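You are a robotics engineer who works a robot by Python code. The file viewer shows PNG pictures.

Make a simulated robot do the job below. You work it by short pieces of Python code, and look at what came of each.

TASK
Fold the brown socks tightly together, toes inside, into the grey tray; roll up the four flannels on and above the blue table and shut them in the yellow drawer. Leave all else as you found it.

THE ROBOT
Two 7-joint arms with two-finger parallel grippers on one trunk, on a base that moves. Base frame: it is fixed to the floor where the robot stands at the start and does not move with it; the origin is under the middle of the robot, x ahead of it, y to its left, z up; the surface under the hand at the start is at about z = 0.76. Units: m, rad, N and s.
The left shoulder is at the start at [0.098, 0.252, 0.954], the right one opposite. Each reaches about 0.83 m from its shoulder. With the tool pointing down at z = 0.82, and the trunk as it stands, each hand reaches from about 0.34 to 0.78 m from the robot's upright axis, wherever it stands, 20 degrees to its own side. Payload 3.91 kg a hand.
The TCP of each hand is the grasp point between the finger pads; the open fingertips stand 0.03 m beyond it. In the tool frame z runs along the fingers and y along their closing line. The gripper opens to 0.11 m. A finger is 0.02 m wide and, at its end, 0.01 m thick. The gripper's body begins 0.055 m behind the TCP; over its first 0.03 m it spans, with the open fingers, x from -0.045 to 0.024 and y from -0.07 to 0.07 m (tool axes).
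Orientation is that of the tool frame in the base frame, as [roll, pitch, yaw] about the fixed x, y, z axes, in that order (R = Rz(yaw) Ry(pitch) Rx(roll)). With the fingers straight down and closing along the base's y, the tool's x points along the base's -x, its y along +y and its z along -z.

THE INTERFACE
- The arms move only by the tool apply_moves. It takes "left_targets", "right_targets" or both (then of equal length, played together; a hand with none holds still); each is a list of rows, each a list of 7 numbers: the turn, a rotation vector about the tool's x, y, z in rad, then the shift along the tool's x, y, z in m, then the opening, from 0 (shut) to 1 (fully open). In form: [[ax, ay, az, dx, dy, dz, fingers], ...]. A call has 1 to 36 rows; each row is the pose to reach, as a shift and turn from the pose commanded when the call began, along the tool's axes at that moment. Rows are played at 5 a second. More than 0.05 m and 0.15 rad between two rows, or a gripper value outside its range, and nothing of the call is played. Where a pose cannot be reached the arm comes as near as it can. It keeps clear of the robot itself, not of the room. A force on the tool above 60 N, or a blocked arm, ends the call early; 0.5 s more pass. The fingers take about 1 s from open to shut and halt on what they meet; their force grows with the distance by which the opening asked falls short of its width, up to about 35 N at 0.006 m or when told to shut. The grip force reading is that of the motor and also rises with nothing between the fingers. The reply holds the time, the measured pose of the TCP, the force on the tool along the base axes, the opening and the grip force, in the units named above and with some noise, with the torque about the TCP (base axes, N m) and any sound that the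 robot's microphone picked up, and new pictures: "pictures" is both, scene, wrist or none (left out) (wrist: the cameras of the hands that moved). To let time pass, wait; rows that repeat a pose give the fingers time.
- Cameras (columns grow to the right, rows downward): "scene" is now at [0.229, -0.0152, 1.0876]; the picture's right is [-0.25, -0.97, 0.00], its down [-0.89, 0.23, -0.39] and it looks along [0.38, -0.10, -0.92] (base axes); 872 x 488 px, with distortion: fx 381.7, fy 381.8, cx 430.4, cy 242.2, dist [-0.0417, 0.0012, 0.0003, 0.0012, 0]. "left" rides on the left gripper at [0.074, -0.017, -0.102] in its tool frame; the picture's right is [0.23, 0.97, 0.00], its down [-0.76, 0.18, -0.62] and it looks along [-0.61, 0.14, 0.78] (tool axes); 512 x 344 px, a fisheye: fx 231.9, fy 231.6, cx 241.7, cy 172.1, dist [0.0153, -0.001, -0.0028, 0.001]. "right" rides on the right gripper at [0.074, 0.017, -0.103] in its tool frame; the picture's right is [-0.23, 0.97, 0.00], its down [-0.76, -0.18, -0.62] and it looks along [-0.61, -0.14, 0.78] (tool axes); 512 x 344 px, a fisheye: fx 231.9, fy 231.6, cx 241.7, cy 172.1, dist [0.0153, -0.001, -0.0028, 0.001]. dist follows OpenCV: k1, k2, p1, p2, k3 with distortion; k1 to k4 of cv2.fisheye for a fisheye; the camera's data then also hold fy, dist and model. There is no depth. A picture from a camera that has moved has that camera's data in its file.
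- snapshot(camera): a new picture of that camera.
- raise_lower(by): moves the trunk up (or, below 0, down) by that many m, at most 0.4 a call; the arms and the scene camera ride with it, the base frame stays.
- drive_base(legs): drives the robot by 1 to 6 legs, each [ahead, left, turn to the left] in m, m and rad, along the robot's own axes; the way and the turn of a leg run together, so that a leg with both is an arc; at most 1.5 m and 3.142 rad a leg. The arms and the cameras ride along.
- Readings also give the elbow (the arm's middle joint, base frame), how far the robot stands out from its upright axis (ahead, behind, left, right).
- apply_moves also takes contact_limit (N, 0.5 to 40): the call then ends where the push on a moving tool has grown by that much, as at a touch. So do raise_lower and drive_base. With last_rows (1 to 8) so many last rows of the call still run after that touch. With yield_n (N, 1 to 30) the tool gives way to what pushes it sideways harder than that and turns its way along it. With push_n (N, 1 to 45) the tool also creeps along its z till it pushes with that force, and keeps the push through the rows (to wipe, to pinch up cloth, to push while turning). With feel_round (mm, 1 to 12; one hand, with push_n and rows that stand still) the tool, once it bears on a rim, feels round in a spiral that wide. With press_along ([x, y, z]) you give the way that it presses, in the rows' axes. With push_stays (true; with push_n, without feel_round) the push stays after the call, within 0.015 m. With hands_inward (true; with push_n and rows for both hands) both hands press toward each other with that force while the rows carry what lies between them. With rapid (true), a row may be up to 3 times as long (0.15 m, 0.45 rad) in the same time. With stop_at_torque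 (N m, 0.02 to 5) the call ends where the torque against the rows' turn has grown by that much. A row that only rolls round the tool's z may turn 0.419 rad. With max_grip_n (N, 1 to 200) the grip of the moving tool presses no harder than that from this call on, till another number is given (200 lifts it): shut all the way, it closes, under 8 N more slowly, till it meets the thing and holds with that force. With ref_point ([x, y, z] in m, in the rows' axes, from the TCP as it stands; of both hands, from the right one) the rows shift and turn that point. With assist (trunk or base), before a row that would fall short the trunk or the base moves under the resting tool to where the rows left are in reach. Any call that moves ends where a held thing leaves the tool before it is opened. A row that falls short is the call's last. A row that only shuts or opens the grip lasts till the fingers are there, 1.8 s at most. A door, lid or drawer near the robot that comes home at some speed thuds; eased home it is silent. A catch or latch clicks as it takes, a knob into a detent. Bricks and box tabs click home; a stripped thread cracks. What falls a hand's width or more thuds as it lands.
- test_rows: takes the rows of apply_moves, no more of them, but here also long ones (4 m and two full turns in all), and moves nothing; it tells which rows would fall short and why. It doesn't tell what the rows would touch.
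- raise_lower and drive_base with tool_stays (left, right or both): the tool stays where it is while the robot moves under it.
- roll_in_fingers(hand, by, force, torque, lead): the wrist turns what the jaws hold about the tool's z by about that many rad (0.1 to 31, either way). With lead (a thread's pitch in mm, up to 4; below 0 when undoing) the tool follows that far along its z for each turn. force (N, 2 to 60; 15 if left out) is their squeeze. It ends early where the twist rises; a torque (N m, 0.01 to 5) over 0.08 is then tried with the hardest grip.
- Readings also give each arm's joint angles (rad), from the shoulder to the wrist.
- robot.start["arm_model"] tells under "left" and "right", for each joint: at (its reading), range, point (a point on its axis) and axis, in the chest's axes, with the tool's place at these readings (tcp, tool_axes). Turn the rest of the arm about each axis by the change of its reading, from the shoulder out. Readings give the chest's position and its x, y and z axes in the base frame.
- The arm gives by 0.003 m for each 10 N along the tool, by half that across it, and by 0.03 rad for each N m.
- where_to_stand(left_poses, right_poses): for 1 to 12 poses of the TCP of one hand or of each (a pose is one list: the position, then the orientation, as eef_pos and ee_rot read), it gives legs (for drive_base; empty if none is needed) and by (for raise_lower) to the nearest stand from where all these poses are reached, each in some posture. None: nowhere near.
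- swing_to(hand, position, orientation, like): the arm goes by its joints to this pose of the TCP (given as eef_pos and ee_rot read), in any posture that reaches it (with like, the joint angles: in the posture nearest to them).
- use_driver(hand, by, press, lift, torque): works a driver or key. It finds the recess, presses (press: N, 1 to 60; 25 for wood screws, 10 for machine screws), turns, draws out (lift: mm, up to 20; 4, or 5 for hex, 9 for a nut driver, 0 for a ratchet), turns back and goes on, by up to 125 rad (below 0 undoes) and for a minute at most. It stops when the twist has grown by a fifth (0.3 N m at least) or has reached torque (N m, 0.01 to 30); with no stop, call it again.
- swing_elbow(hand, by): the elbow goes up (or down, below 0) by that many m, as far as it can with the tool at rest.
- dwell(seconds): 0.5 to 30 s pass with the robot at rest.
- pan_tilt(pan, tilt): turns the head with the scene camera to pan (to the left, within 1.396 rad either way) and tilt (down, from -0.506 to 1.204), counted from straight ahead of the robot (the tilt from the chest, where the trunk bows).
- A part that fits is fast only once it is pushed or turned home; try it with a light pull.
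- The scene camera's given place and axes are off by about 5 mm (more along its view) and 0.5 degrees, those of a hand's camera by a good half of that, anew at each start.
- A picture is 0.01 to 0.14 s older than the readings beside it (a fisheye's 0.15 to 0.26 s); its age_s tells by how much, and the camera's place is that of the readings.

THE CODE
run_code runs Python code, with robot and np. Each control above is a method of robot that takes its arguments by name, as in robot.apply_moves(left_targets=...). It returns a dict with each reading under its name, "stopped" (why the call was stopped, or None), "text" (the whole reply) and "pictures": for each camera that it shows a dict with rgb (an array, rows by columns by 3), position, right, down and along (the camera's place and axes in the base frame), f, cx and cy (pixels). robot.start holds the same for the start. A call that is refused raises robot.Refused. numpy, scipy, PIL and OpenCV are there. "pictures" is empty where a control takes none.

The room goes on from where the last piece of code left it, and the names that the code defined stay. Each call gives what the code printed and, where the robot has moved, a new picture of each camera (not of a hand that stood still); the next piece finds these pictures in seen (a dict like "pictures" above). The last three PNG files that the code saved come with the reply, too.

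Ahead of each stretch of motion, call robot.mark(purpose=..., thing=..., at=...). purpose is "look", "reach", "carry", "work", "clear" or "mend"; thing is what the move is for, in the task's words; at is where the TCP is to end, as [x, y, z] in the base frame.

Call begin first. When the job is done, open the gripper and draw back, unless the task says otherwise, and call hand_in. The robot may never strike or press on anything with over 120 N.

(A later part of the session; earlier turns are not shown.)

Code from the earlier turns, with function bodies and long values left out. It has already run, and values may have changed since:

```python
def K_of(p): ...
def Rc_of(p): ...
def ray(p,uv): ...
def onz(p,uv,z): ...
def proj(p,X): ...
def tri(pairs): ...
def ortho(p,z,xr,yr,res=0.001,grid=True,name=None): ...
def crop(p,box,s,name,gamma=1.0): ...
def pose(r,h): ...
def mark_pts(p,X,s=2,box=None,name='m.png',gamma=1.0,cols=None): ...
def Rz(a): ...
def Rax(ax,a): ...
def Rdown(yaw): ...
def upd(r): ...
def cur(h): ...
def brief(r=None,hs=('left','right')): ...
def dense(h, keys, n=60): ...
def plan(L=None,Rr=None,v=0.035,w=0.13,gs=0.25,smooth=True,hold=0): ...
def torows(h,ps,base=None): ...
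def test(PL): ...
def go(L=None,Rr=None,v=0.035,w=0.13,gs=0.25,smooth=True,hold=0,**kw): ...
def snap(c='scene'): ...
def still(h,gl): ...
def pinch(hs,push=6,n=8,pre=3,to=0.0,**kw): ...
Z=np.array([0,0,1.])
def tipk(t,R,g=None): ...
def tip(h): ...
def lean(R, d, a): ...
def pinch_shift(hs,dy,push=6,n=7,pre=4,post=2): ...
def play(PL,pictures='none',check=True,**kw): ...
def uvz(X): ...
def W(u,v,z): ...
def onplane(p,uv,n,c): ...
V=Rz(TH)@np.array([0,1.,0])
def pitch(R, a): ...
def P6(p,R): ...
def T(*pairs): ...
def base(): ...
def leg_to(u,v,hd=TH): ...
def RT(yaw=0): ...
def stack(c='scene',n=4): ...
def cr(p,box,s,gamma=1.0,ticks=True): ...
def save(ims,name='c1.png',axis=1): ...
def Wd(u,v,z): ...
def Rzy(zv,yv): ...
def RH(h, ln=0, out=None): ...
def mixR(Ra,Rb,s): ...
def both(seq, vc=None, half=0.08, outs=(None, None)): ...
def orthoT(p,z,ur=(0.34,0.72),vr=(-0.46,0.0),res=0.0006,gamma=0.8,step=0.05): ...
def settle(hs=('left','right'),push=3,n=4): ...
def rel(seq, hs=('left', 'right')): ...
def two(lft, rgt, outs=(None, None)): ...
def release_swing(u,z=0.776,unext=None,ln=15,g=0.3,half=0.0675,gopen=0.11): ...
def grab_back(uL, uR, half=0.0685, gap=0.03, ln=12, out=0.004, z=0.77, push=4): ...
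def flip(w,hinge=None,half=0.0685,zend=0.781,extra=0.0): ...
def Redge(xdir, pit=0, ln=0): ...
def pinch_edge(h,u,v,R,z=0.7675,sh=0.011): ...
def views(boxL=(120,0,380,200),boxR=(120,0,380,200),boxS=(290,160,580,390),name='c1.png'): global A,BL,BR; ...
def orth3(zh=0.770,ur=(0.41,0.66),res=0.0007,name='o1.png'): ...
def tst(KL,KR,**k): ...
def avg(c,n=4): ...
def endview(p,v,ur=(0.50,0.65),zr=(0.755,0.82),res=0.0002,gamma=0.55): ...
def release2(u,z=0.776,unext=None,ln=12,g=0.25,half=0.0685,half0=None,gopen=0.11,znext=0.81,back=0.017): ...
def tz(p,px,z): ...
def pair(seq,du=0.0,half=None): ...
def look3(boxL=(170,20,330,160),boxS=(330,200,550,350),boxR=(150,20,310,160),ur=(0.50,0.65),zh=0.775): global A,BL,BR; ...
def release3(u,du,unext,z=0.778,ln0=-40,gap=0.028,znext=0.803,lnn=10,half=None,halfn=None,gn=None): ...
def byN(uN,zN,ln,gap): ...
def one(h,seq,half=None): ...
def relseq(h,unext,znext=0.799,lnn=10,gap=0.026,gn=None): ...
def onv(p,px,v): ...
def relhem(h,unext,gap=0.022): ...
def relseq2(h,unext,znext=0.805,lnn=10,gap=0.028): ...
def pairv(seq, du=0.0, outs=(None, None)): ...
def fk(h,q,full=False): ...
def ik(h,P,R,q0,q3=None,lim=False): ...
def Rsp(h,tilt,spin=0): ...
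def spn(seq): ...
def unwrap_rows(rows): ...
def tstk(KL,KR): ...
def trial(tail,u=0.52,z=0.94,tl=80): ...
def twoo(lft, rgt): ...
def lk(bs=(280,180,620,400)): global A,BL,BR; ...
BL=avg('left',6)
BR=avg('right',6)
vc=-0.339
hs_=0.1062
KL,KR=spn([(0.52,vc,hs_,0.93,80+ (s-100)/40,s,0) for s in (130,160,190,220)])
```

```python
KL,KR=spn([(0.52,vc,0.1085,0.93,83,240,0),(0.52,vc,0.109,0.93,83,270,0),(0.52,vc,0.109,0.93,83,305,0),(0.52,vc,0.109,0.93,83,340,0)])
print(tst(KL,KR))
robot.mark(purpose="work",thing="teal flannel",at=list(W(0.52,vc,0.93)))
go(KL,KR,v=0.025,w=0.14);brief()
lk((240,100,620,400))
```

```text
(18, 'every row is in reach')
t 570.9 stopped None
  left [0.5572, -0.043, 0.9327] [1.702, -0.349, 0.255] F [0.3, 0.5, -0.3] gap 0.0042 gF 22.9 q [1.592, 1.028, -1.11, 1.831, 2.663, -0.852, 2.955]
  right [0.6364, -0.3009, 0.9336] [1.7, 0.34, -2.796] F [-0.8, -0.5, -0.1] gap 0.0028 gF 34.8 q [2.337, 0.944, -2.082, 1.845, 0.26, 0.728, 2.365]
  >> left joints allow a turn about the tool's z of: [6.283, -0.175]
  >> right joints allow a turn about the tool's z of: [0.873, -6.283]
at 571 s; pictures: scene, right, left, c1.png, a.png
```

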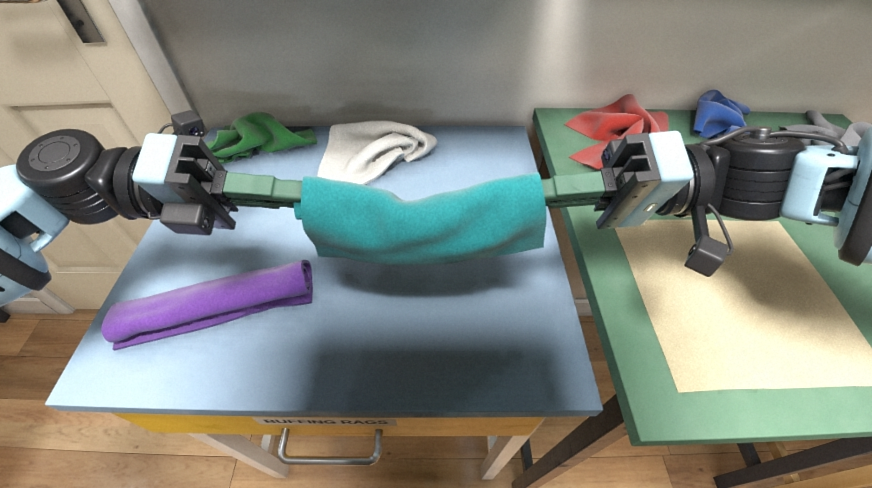

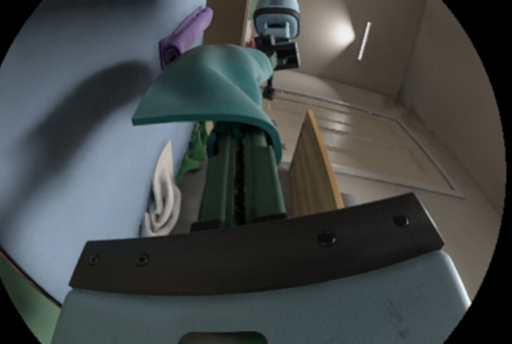

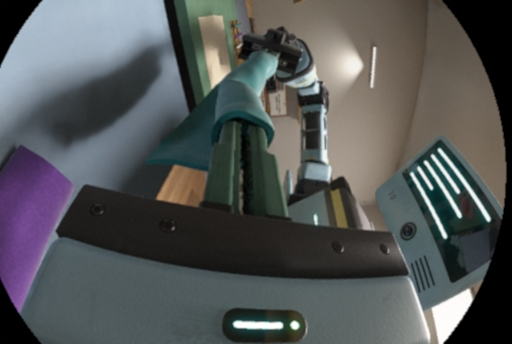

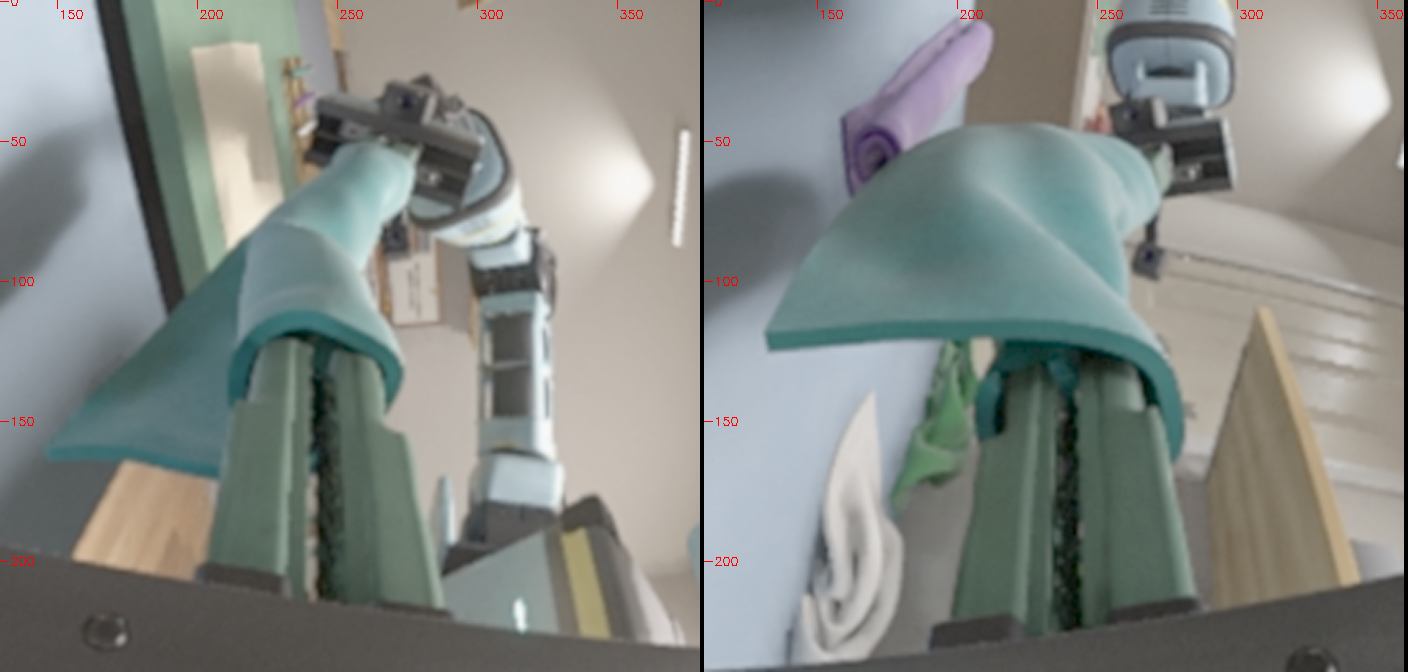

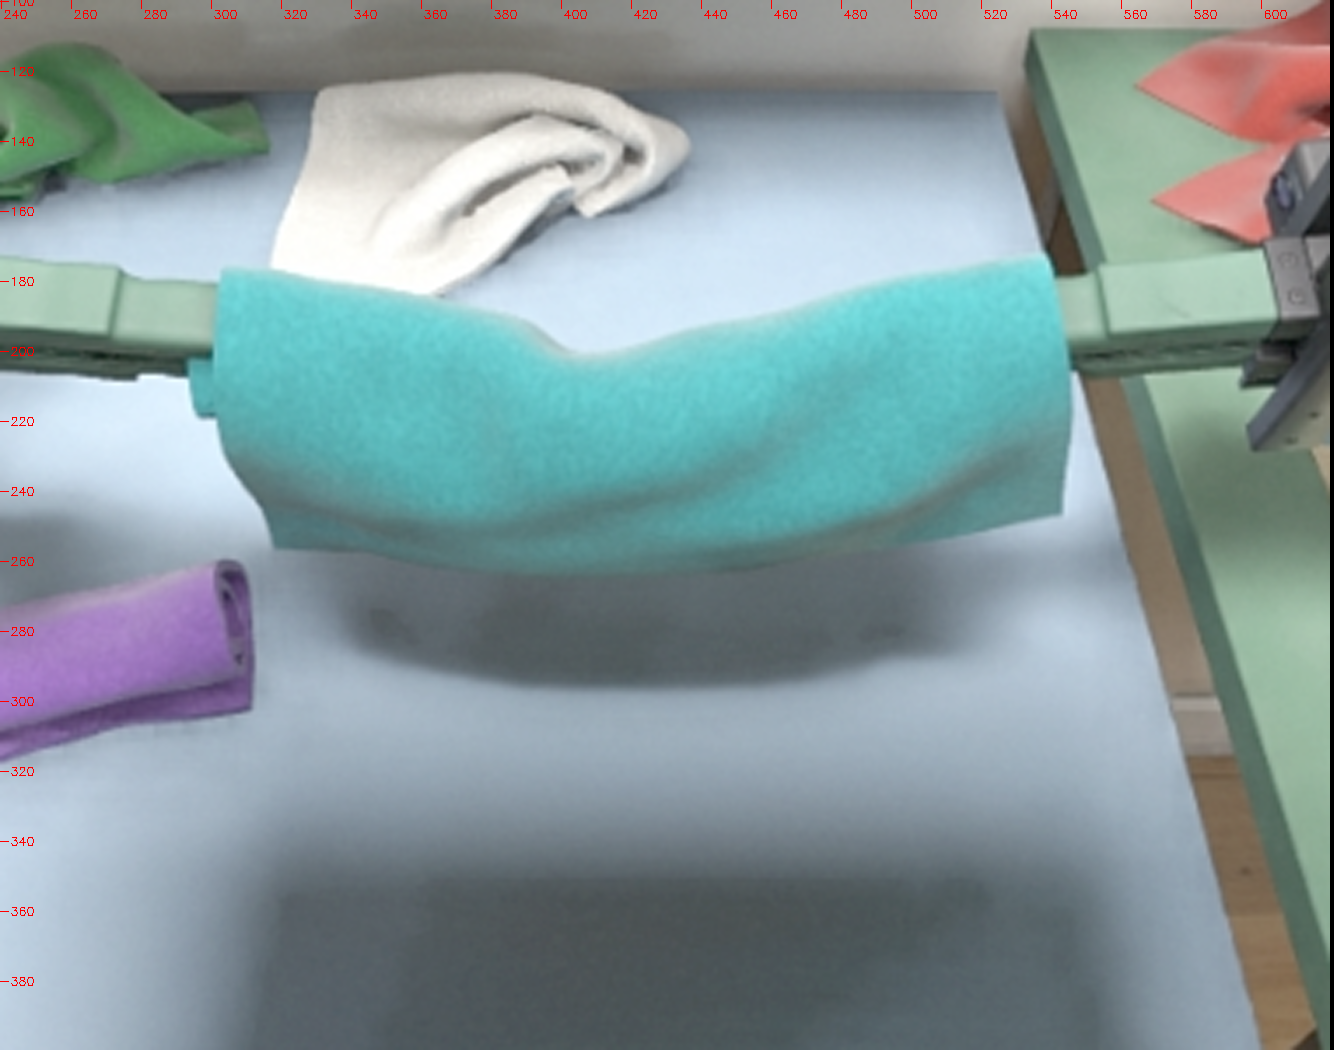

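```python
def spn2(seq):
    # rows (u,vc,half,z,tiltL,tiltR,spinL,spinR,grip)
    return ([tipk(W(s[0],s[1]+s[2],s[3]),Rsp('left',s[4],s[6]),s[8]) for s in seq],[tipk(W(s[0],s[1]-s[2],s[3]),Rsp('right',s[5],s[7]),s[8]) for s in seq])
for tl in (80,65):
  for sl in (340,350,360,370):
    seq=[(0.56,-0.28,0.111,0.925,83,80,342,345,0),(0.63,-0.14,0.112,0.895,82,72,(342+sl)/2,(345+sl)/2,0),(0.675,-0.062,0.112,0.855,80,65,sl,sl,0),(0.655,-0.06,0.112,0.825,tl,60,sl,sl,0),(0.628,-0.06,0.112,0.80,tl,56,sl,sl,0),(0.602,-0.06,0.112,0.786,tl,54,sl,sl,0)]
    KL,KR=spn2(seq);print(tl,sl,tst(KL,KR)[1][:330])
```

```text
80 340 left hand would fall short: row 9, 10, 11, 12, 13, 14 (row 9: the arm is stretched; short by 0.022 m and 0.0 rad; the last pose is in reach with the trunk moved by -0.05 m; with assist the robot looks for a place from which the rows are in reach)
80 350 left hand would fall short: row 9, 10, 11, 12, 13, 14 (row 9: the arm is stretched; short by 0.022 m and 0.017 rad; the last pose is in reach with the trunk moved by -0.05 m; with assist the robot looks for a place from which the rows are in reach)
80 360 left hand would fall short: row 9, 10, 11, 12, 13, 14 (row 9: the arm is stretched; short by 0.022 m and 0.035 rad; the last pose is in reach with the trunk moved by -0.05 m; with assist the robot looks for a place from which the rows are in reach)
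80 370 left hand would fall short: row 9, 10, 11, 12, 13, 14 (row 9: the arm is stretched; short by 0.023 m and 0.052 rad; the last pose is in reach with the trunk moved by -0.05 m; with assist the robot looks for a place from which the rows are in reach)
right hand would fall short: row 11, 12 (row 11: joint 3, 7 at its end (1 is at t
65 340 left hand would fall short: row 9, 10, 11, 12, 13, 14 (row 9: joint 6 at its end (1 is at the shoulder); short by 0.021 m and 0.0 rad; another posture of the arm reaches the last pose; with assist the robot looks for a place from which the rows are in reach)
65 350 left hand would fall short: row 9, 10, 11, 12, 13, 14 (row 9: joint 6 at its end (1 is at the shoulder); short by 0.021 m and 0.017 rad; another posture of the arm reaches the last pose; with assist the robot looks for a place from which the rows are in reach)
65 360 left hand would fall short: row 9, 10, 11, 12, 13, 14 (row 9: joint 6 at its end (1 is at the shoulder); short by 0.022 m and 0.035 rad; another posture of the arm reaches the last pose; with assist the robot looks for a place from which the rows are in reach)
65 370 left hand would fall short: row 9, 10, 11, 12, 13, 14 (row 9: the arm is stretched; short by 0.023 m and 0.052 rad; another posture of the arm reaches the last pose; with assist the robot looks for a place from which the rows are in reach)
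right hand would fall short: row 11, 12, 13 (row 11: joint 3, 7 at its end (1 is at the sh
at 571 s; pictures: scene
```

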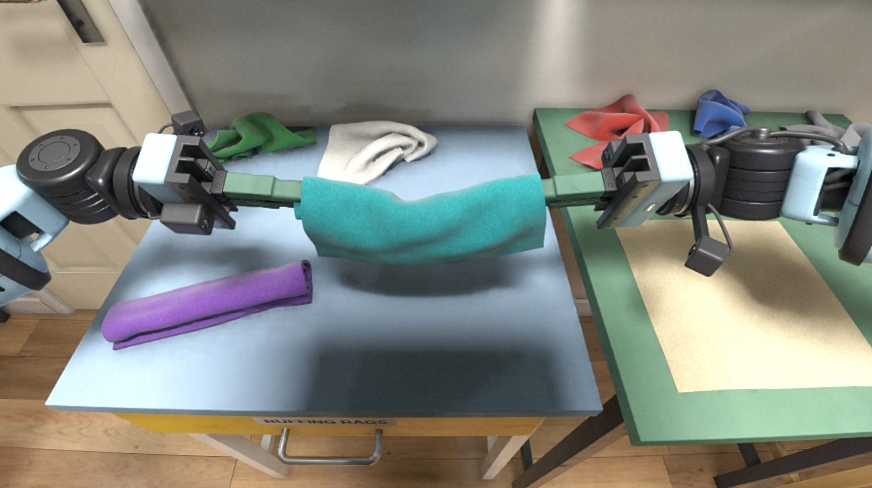

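```python
for vv in (-0.20,):
 for tl in (75,60):
  for sl in (330,340,350,360):
    seq=[(0.56,-0.31,0.111,0.92,83,80,340,340,0),(0.63,-0.24,0.112,0.895,82,72,(340+sl)/2,(345+sl)/2,0),(0.67,vv,0.112,0.855,78,65,sl,sl,0),(0.652,vv,0.112,0.825,tl,60,sl,sl,0),(0.628,vv,0.112,0.80,tl,56,sl,sl,0),(0.602,vv,0.112,0.786,tl,54,sl,sl,0)]
    KL,KR=spn2(seq);print(vv,tl,sl,tst(KL,KR)[1][:330])
print(uvz(base()[0]),np.degrees(base()[1]))
```

```text
-0.2 75 330 every row is in reach
-0.2 75 340 every row is in reach
-0.2 75 350 every row is in reach
-0.2 75 360 every row is in reach
-0.2 60 330 every row is in reach
-0.2 60 340 every row is in reach
-0.2 60 350 every row is in reach
-0.2 60 360 every row is in reach
[ 0.017  -0.3527  0.    ] 16.902254956359286
at 571 s; pictures: scene
```

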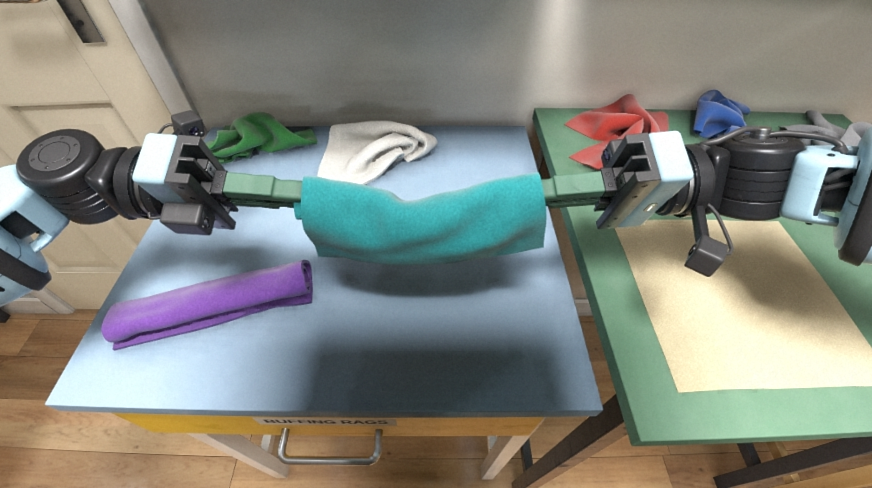

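```python
A0=avg('scene',4)
leg=leg_to(0.017,-0.208);print(leg)
robot.mark(purpose="carry",thing="teal flannel",at=list(W(0.602,-0.06,0.80)))
r=upd(robot.drive_base(legs=[leg]));brief();print(uvz(base()[0]),np.degrees(base()[1]),uvz(tip('left')),uvz(tip('right')))
A=avg('scene',4)
kw=dict(ur=(0.32,0.62),vr=(-0.60,0.14),res=0.0006,gamma=0.7,step=0.02)
save([orthoT(A0,0.769,**kw),orthoT(A,0.769,**kw)],'o1.png',axis=0)
```

```text
[-0.00015108834287408916, 0.14468919325666588, 0.001705972839036063]
t 573.0 stopped None
  left [0.5137, 0.095, 0.9329] [1.704, -0.351, 0.26] F [0.6, 0.3, -0.6] gap 0.0042 gF 22.4 q [1.592, 1.028, -1.108, 1.831, 2.663, -0.852, 2.953]
  right [0.5943, -0.1622, 0.9335] [1.698, 0.342, -2.789] F [-0.6, -0.1, 0.0] gap 0.0028 gF 35.3 q [2.337, 0.944, -2.082, 1.845, 0.26, 0.728, 2.363]
[ 0.0208 -0.2156  0.    ] 17.24602963343778 [ 0.5193 -0.0851  0.9297] [ 0.5206 -0.3031  0.9304]
at 573 s; pictures: scene, right, left, o1.png
```

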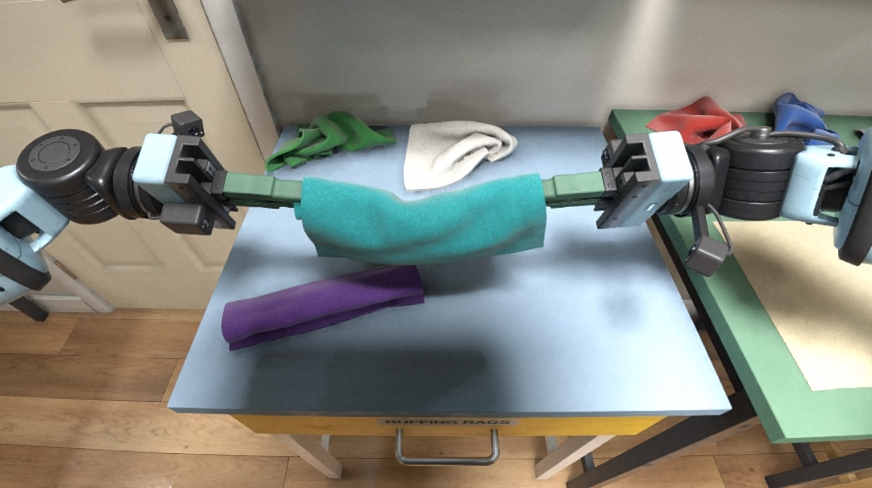

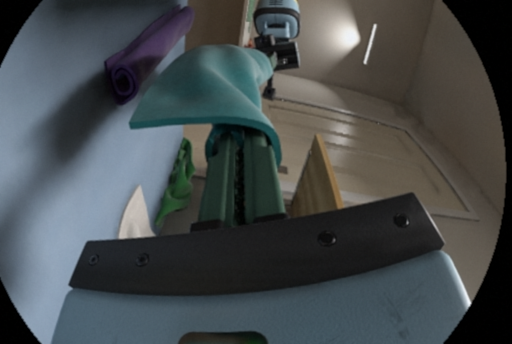

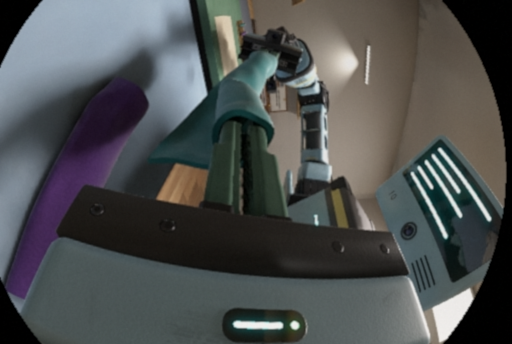

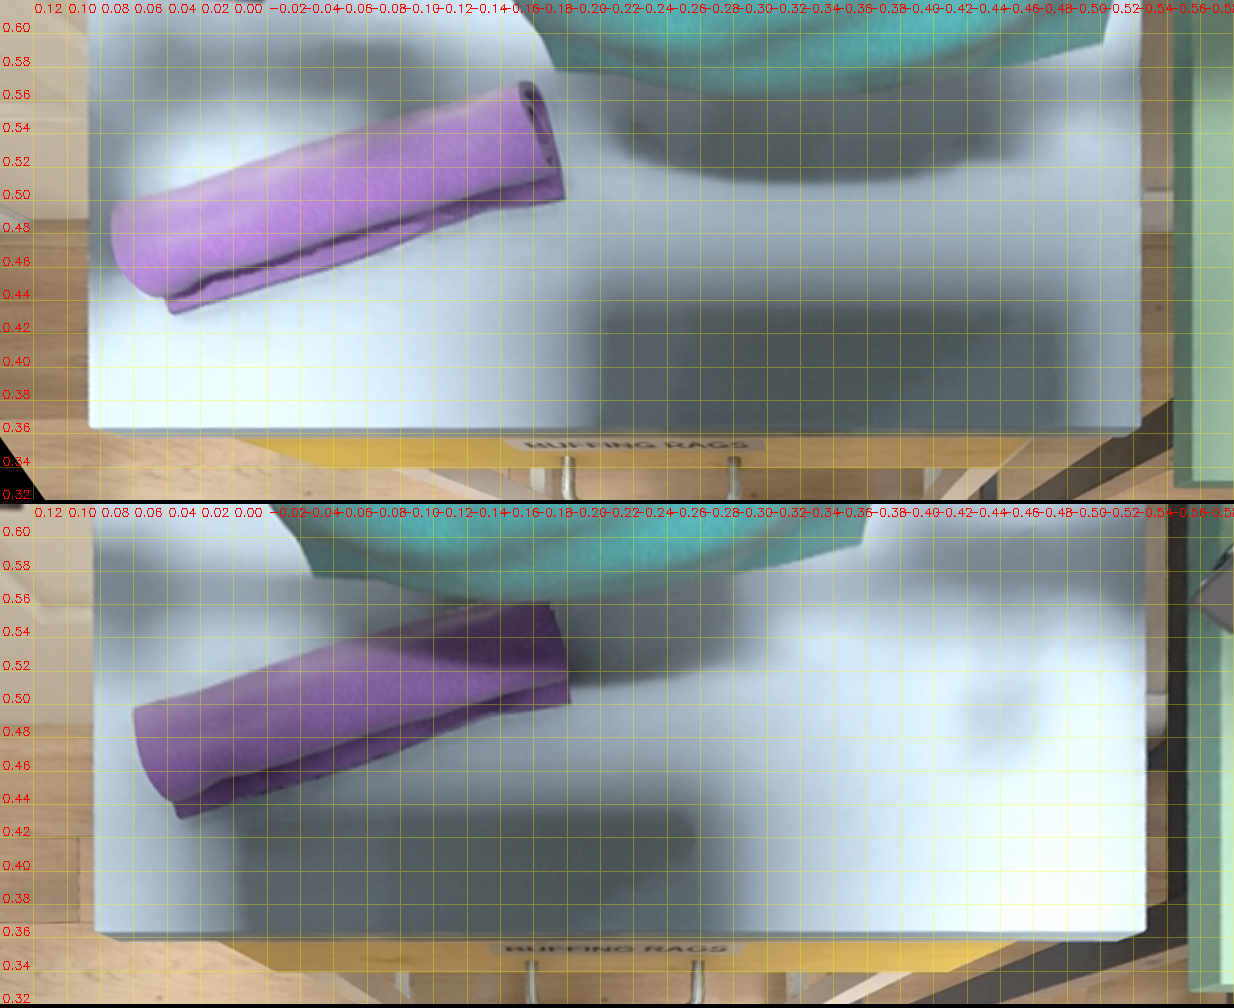

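```python
vv=-0.062
seq=[(0.57,-0.165,0.111,0.92,83,80,341,341,0),(0.635,-0.10,0.112,0.895,82,73,345,346,0),(0.672,vv,0.112,0.858,80,66,350,350,0),(0.655,vv,0.112,0.828,78,61,354,354,0),(0.630,vv,0.112,0.803,76,57,357,357,0),(0.604,vv,0.112,0.787,76,54,358,358,0)]
KL,KR=spn2(seq);print(tst(KL,KR))
robot.mark(purpose="carry",thing="teal flannel roll",at=list(W(0.604,vv,0.80)))
go(KL[:3],KR[:3],v=0.025);brief()
lk((140,80,520,380))
```

```text
(11, 'every row is in reach')
t 575.6 stopped None
  left [0.6205, 0.2689, 0.8619] [1.751, -0.169, 0.265] F [0.4, -0.1, -0.4] gap 0.0042 gF 22.4 q [1.789, 0.581, -1.133, 0.517, 2.602, -1.653, 2.801]
  right [0.7002, 0.0077, 0.8686] [1.993, 0.159, -2.775] F [-0.8, 0.6, -0.2] gap 0.0028 gF 35.5 q [2.264, 0.251, -2.19, 1.026, 0.246, 0.833, 2.751]
  >> left joints allow a turn about the tool's z of: [5.934, -0.175]
  >> right joints allow a turn about the tool's z of: [0.349, -6.283]
at 576 s; pictures: scene, right, left, c1.png, a.png
```

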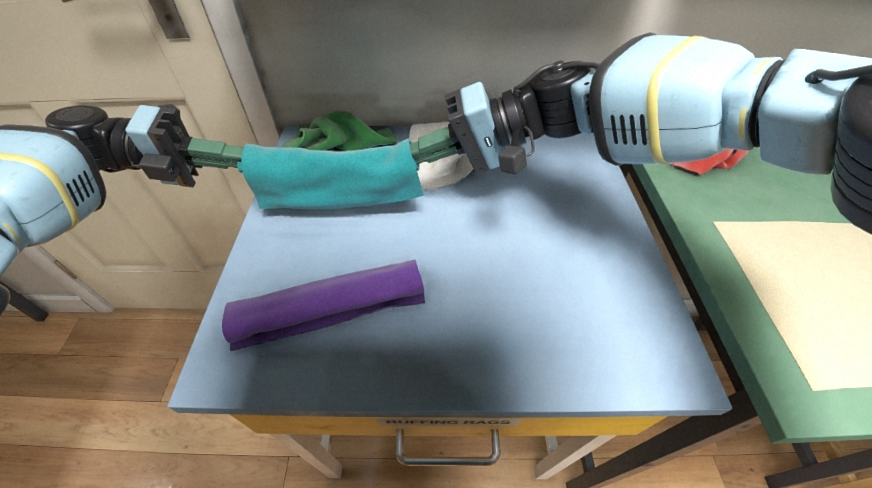

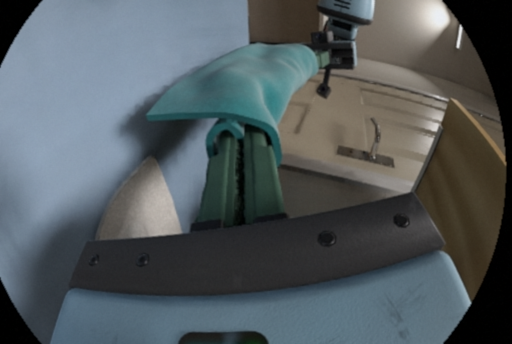

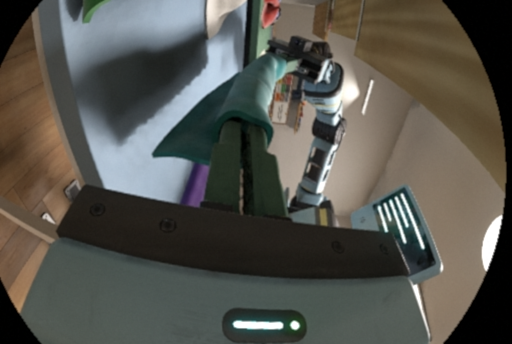

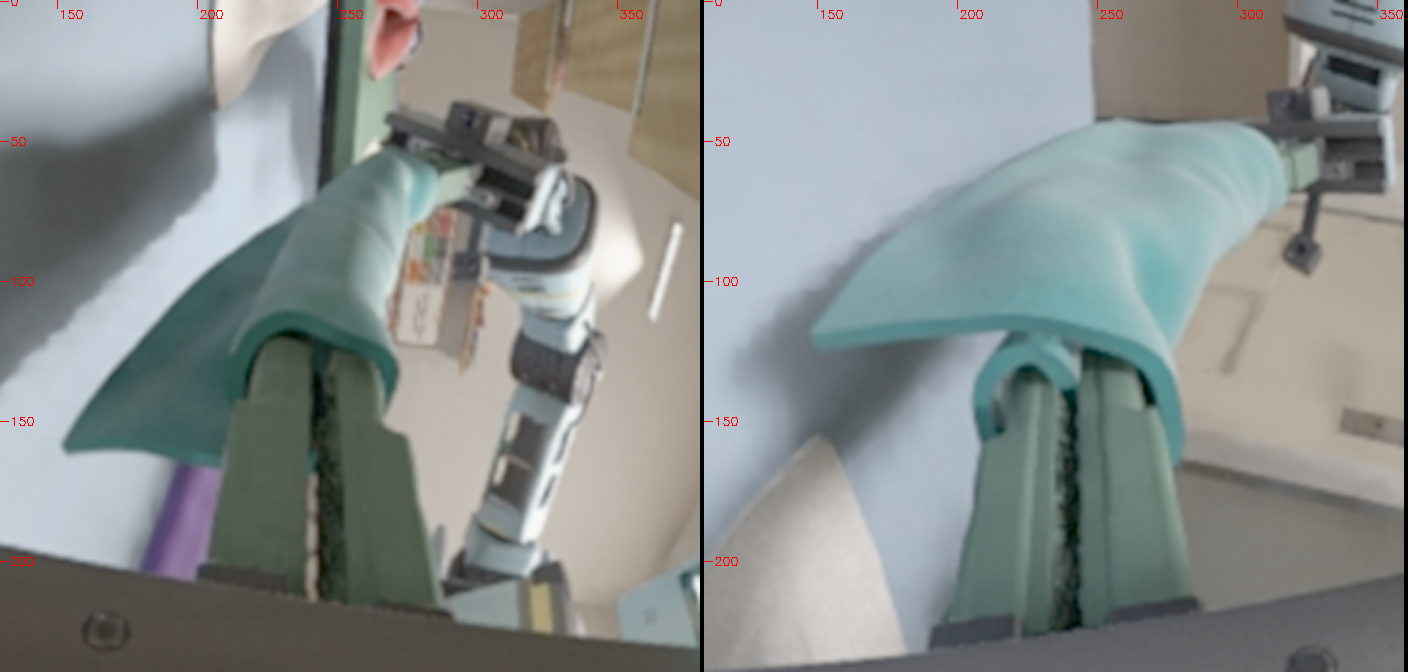

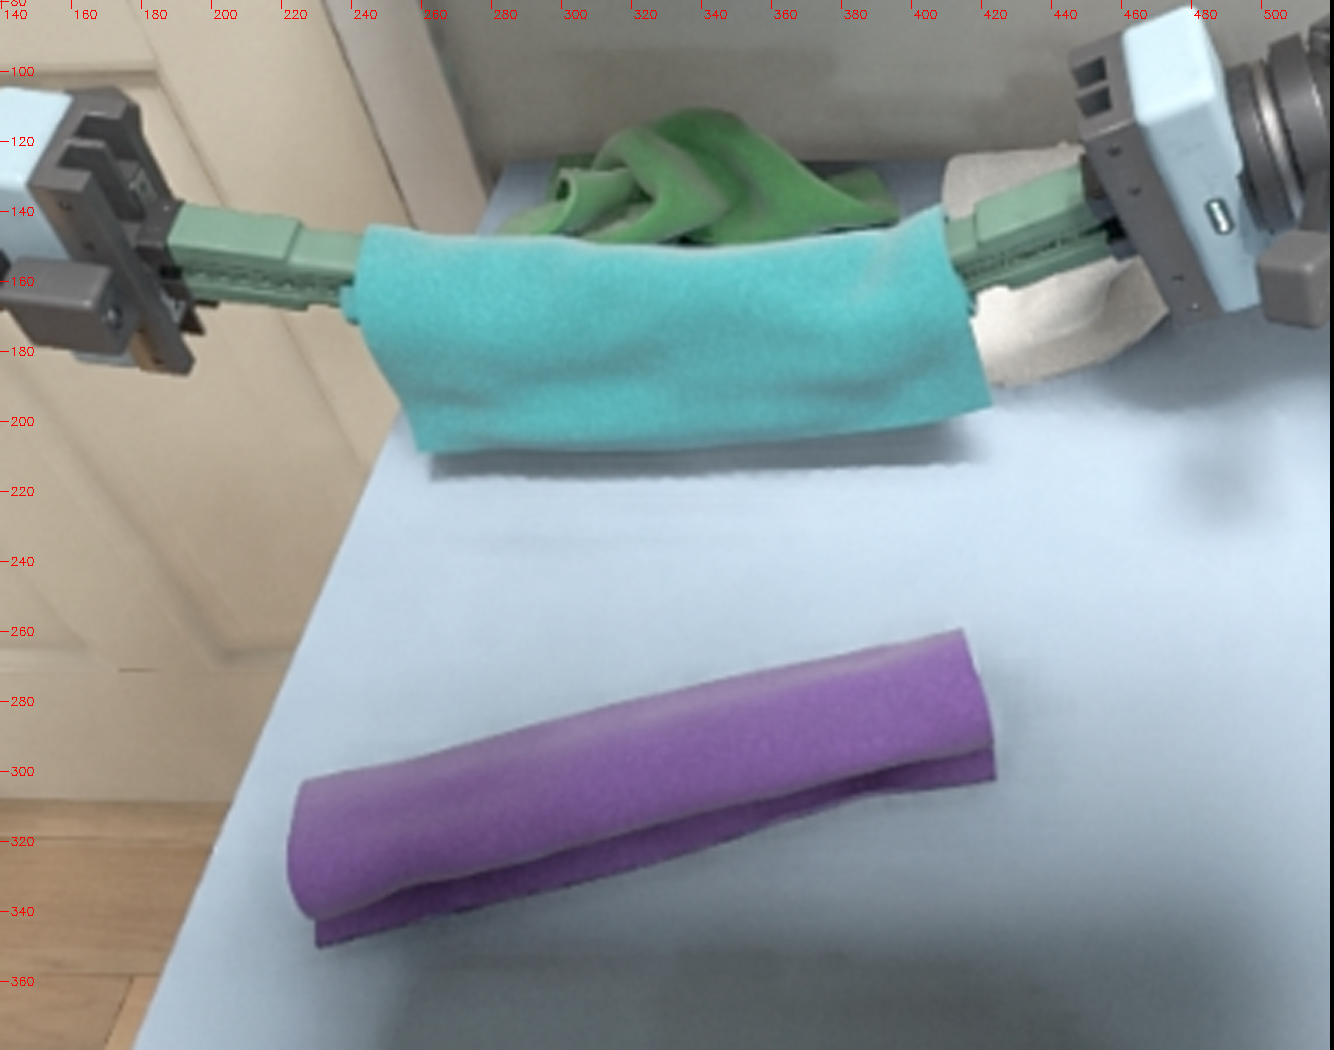

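```python
print(T((A,(259,208)),(BL,(153,161))),T((A,(423,196)),(BR,(149,121))))
print(uvz(tip('left')),uvz(tip('right')))
```

```text
(array([0.6481, 0.0541, 0.7926]), [array([-1.2,  1. ]), array([ 1.2, -2.9])]) (array([ 0.6528, -0.1996,  0.8122]), [array([0.7, 1.6]), array([3.8, 1.8])])
[0.672  0.0501 0.8573] [ 0.6719 -0.1736  0.8581]
at 576 s; pictures: none, as the robot has not moved
```

```python
seq=[(0.670,vv,0.112,0.838,79,63,352,352,0),(0.650,vv,0.112,0.823,78,60,355,355,0),(0.627,vv,0.112,0.802,76,57,357,357,0),(0.604,vv,0.112,0.786,76,54,358,358,0)]
KL,KR=spn2(seq)
robot.mark(purpose="carry",thing="teal flannel roll",at=list(W(0.604,vv,0.80)))
go(KL,KR,v=0.012);brief()
lk((140,120,520,380))
```

```text
t 578.3 stopped None
  left [0.556, 0.2485, 0.7924] [1.81, -0.042, 0.29] F [0.4, 0.1, -0.3] gap 0.0042 gF 22.6 q [1.543, 0.827, -1.112, 1.011, 2.597, -1.4, 2.911]
  right [0.6353, -0.0097, 0.8016] [2.204, 0.032, -2.826] F [-0.4, -0.1, 0.2] gap 0.0028 gF 34.9 q [2.351, 0.269, -2.342, 1.375, 0.209, 0.531, 2.887]
  >> left joints allow a turn about the tool's z of: [6.109, -0.175]
  >> right joints allow a turn about the tool's z of: [0.349, -6.283]
at 578 s; pictures: scene, right, left, c1.png, a.png
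```

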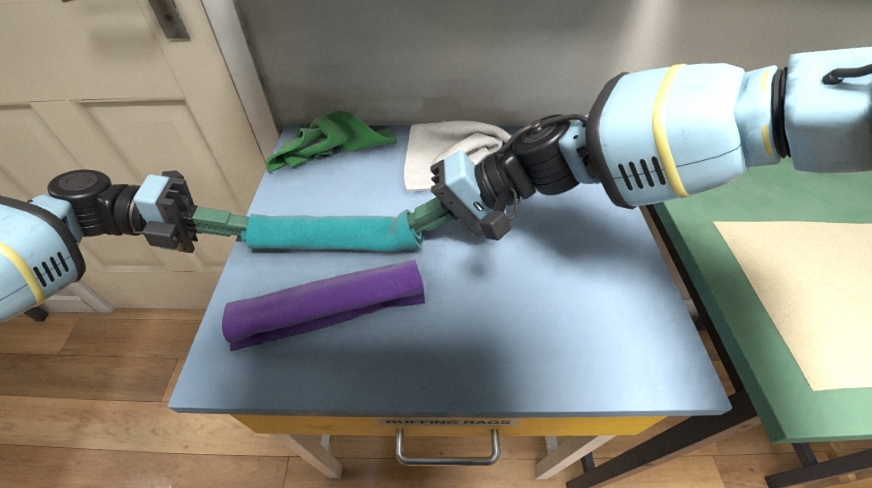

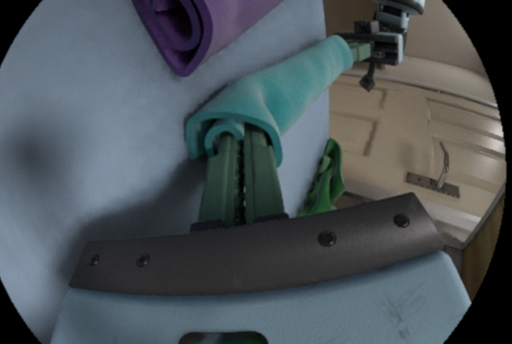

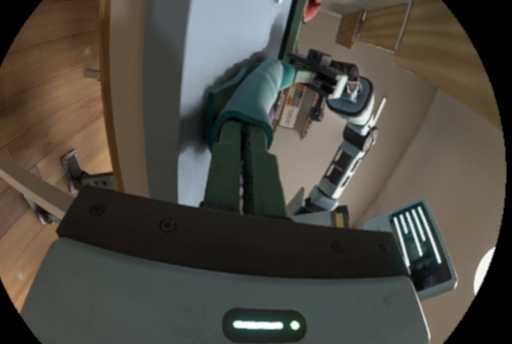

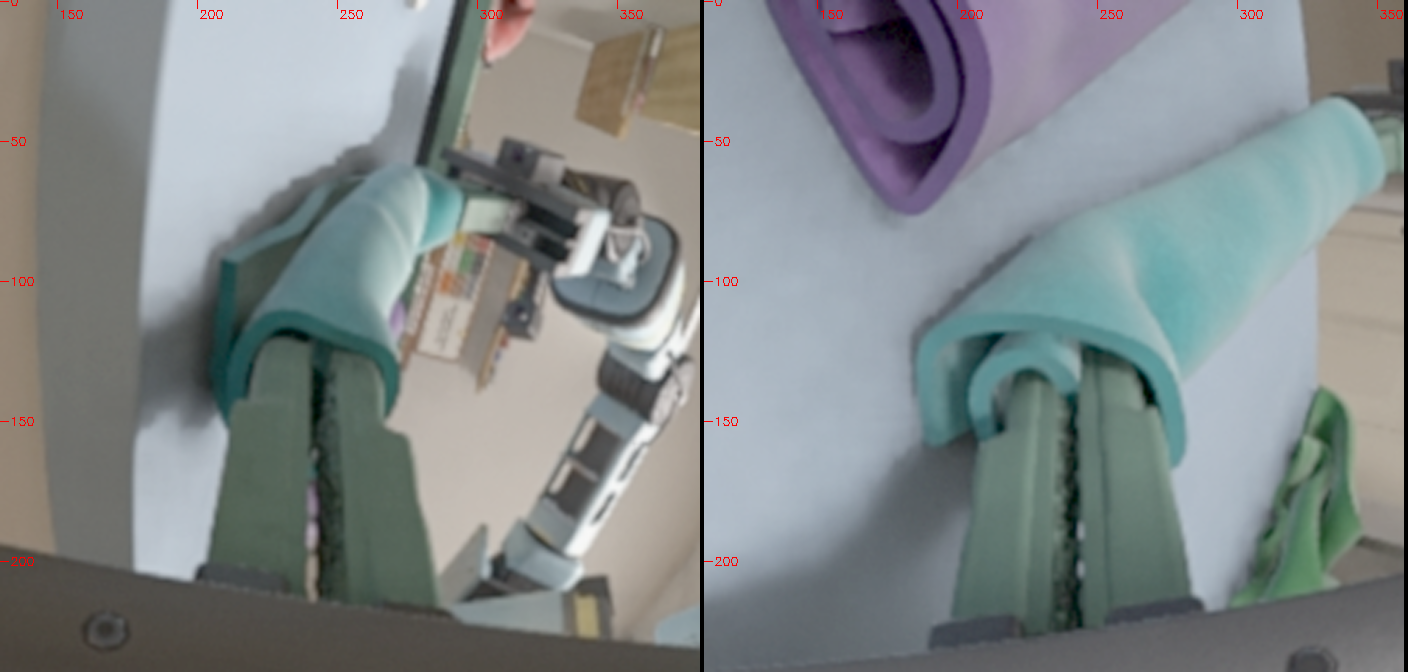

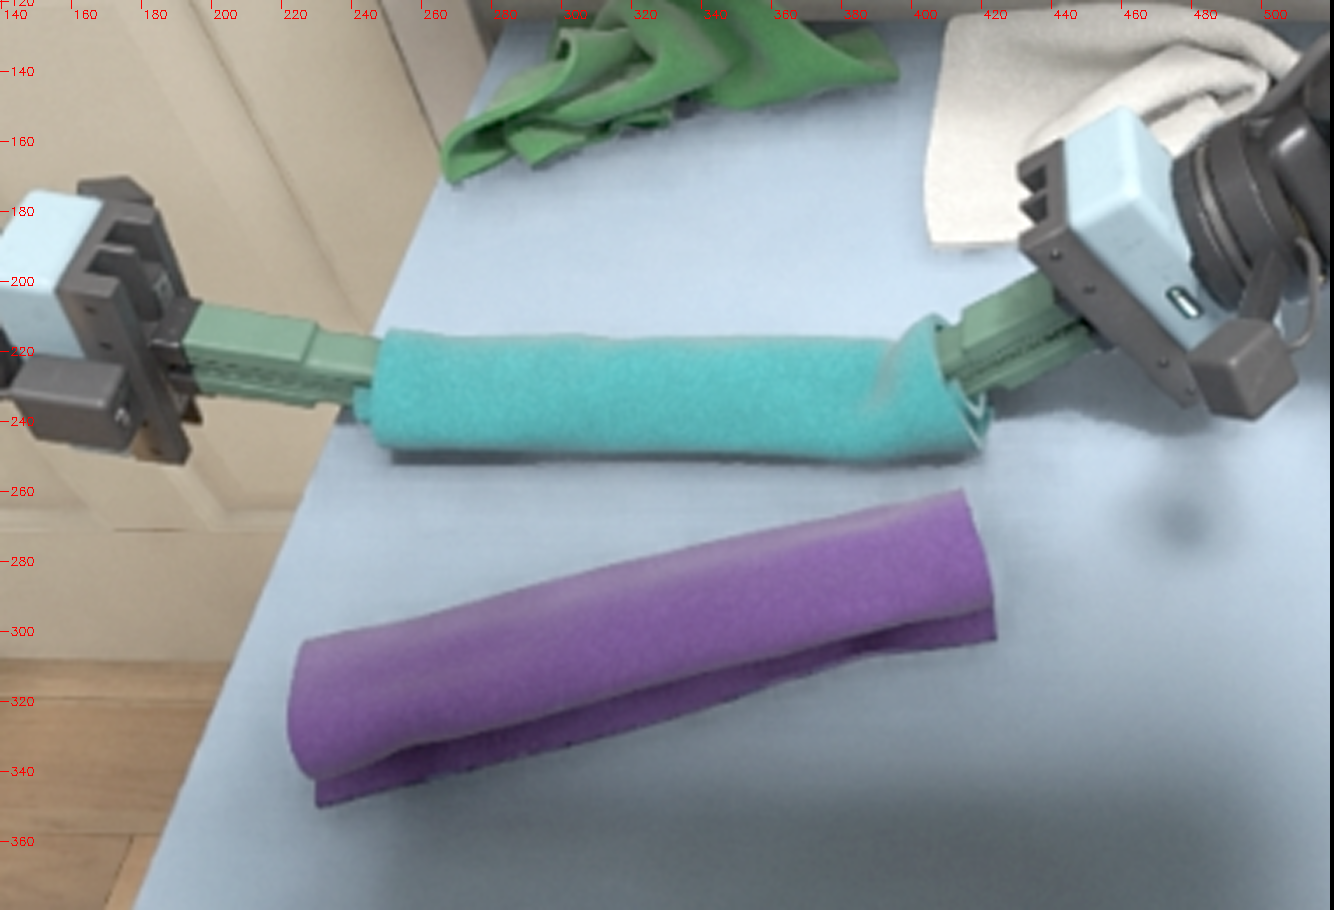

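```python
def slideout(g=0.085,d=0.03):
    K={}
    for h in('left','right'):
        t=tip(h);R=cur(h)[1];z=R[:,2]
        K[h]=[tipk(t-Z*0.002+z*0.0005,R,g),tipk(t-Z*0.003-z*0.012,R,g),tipk(t-Z*0.002-z*d,R,g)]
    return K['left'],K['right']
KL,KR=slideout()
robot.mark(purpose="clear",thing="teal flannel roll",at=list(KR[-1][0]))
go(KL,KR,v=0.006,gs=0.03,smooth=False);brief()
lk((140,120,520,380))
```

```text
t 581.4 stopped None
  left [0.5471, 0.2757, 0.7978] [1.81, -0.033, 0.29] F [0.4, 0.7, -0.2] gap 0.0081 gF 0.7 q [1.559, 0.834, -1.098, 0.932, 2.595, -1.487, 2.901]
  right [0.6424, -0.0333, 0.8169] [2.202, 0.033, -2.826] F [-0.1, -0.2, 0.2] gap 0.0081 gF 0.0 q [2.396, 0.328, -2.36, 1.422, 0.201, 0.559, 2.885]
  >> left joints allow a turn about the tool's z of: [6.109, -0.175]
  >> right joints allow a turn about the tool's z of: [0.349, -6.283]
at 581 s; pictures: scene, right, left, c1.png, a.png
```

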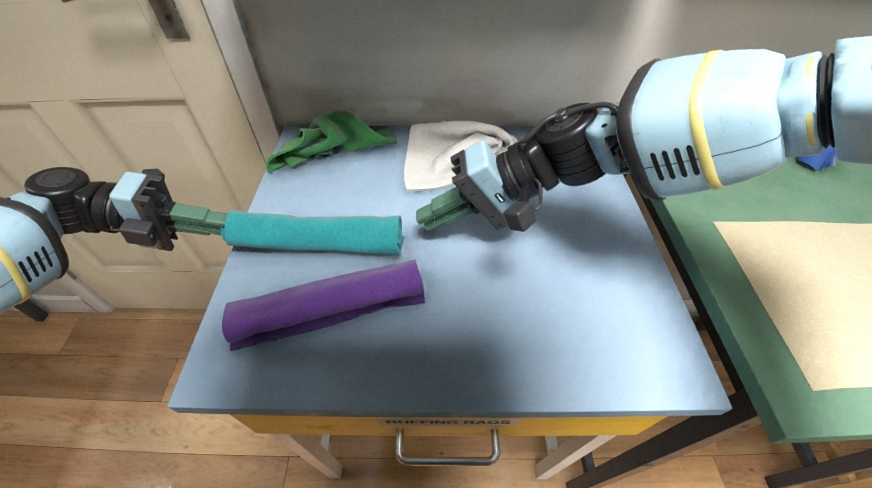

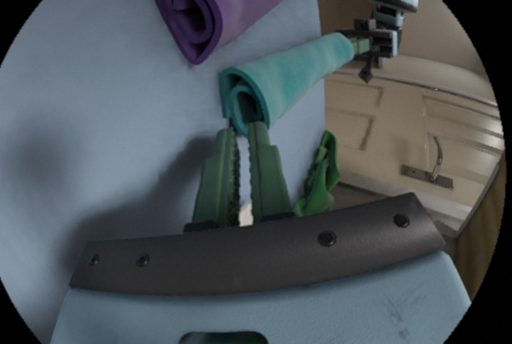

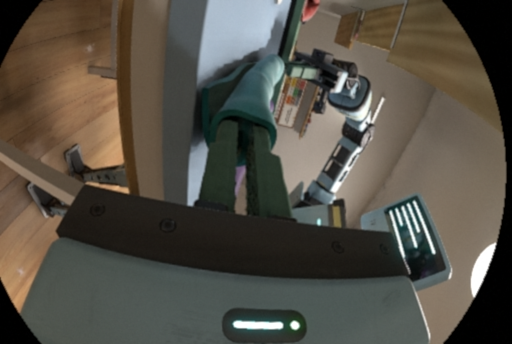

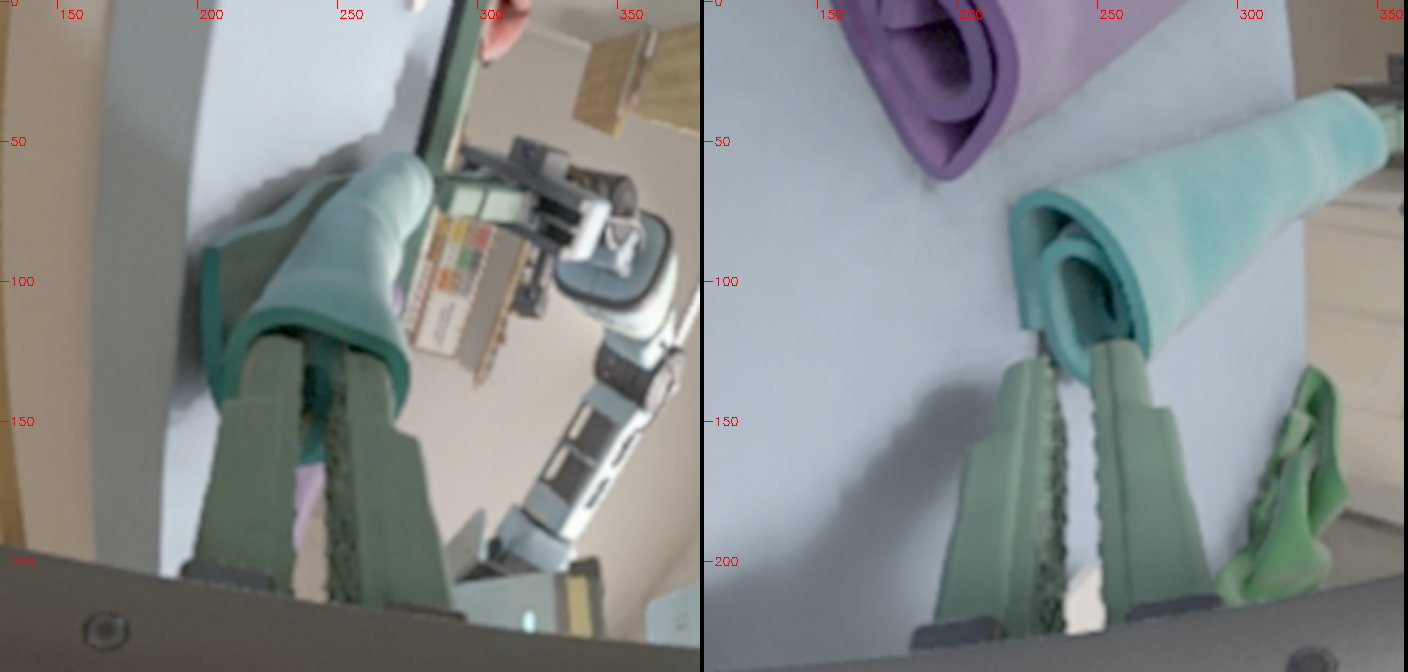

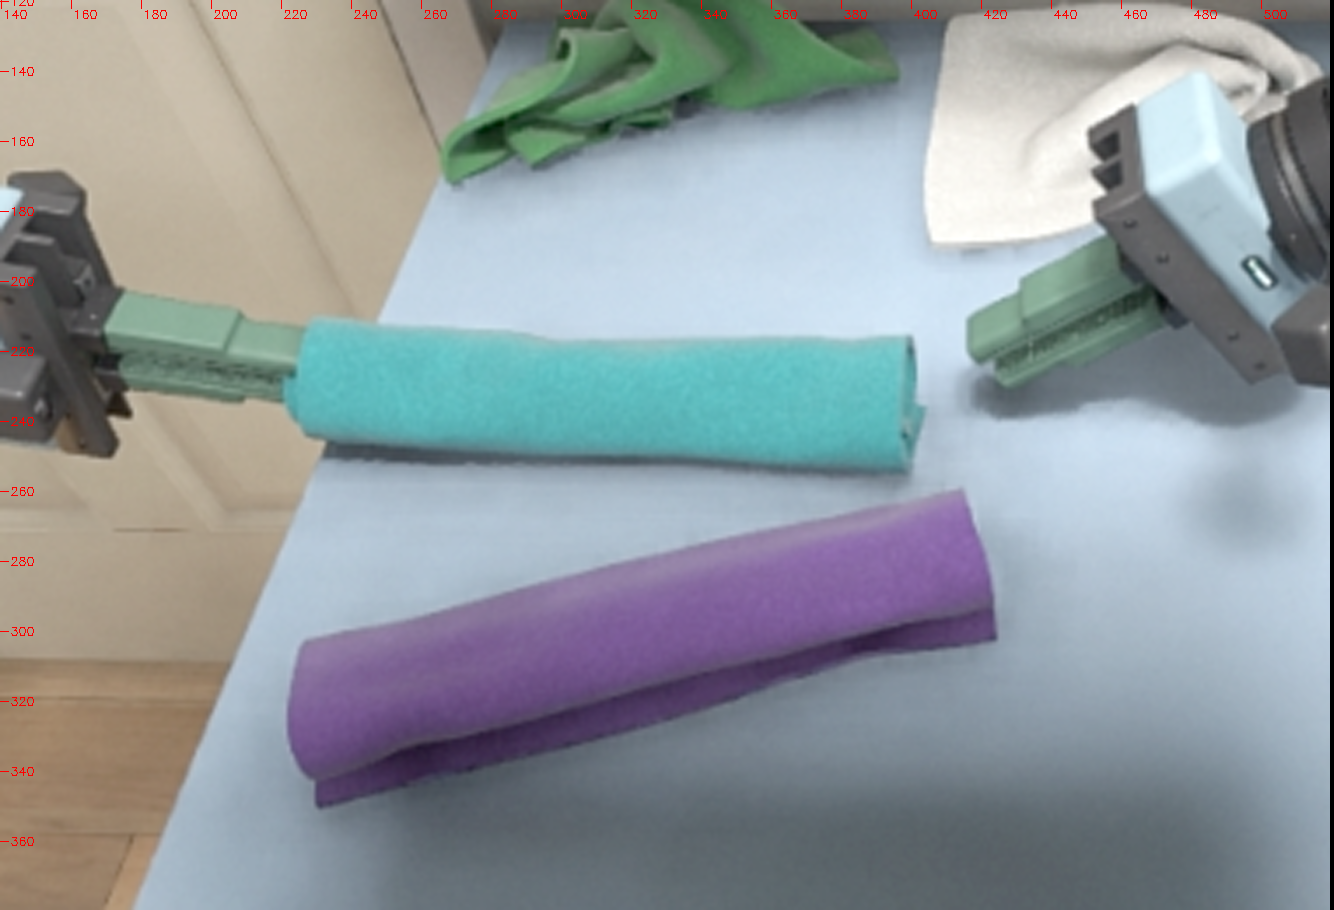

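```python
print(uvz(tip('left')),uvz(tip('right')),tz(A,(400,217),0.79),tz(A,(399,254),0.78))
Rr=cur('right')[1];Rl=cur('left')[1];tl=tip('left')
KR=[tipk(W(0.599,-0.165,0.816),Rr,0.085),tipk(W(0.598,-0.127,0.812),Rr,0.085),tipk(W(0.598,-0.122,0.792),Rr,0.085)]
KL=[tipk(tl-Z*0.002,Rl,0.085),tipk(tl-Z*0.004,Rl,0.085),tipk(tl-Z*0.006,Rl,0.085)]
robot.mark(purpose="work",thing="teal flannel roll",at=list(KR[-1][0]))
go(KL,KR,v=0.018);brief()
KR=[tipk(W(0.598,-0.148,0.792),Rr,0.085)];KL=[tipk(tl-Z*0.006+V*0.004,Rl,0.085)]
go(KL,KR,v=0.009);brief()
lk((140,120,520,380))
```

```text
[0.6038 0.0784 0.7916] [ 0.6047 -0.1987  0.8016] [ 0.6342 -0.1643  0.79  ] [ 0.5721 -0.1657  0.78  ]
t 583.2 stopped None
  left [0.5473, 0.2759, 0.7916] [1.81, -0.035, 0.29] F [0.1, 0.6, -0.2] gap 0.0081 gF 0.2 q [1.552, 0.826, -1.098, 0.913, 2.592, -1.492, 2.887]
  right [0.6126, 0.0377, 0.8072] [2.201, 0.033, -2.826] F [-0.4, -0.3, 1.4] gap 0.0078 gF 0.1 q [2.351, 0.159, -2.321, 1.346, 0.239, 0.475, 2.934]
  >> left joints allow a turn about the tool's z of: [6.109, -0.175]
  >> right joints allow a turn about the tool's z of: [0.349, -6.283]
t 584.4 stopped None
  left [0.5456, 0.2795, 0.7914] [1.81, -0.033, 0.29] F [0.5, 0.1, -0.3] gap 0.0081 gF 0.6 q [1.553, 0.824, -1.096, 0.901, 2.592, -1.504, 2.883]
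  right [0.6214, 0.0134, 0.8076] [2.201, 0.033, -2.826] F [-0.7, -0.2, 0.3] gap 0.0078 gF 0.2 q [2.361, 0.22, -2.33, 1.382, 0.229, 0.492, 2.908]
  >> left joints allow a turn about the tool's z of: [6.109, -0.175]
  >> right joints allow a turn about the tool's z of: [0.349, -6.283]
at 584 s; pictures: scene, right, left, c1.png, a.png
```

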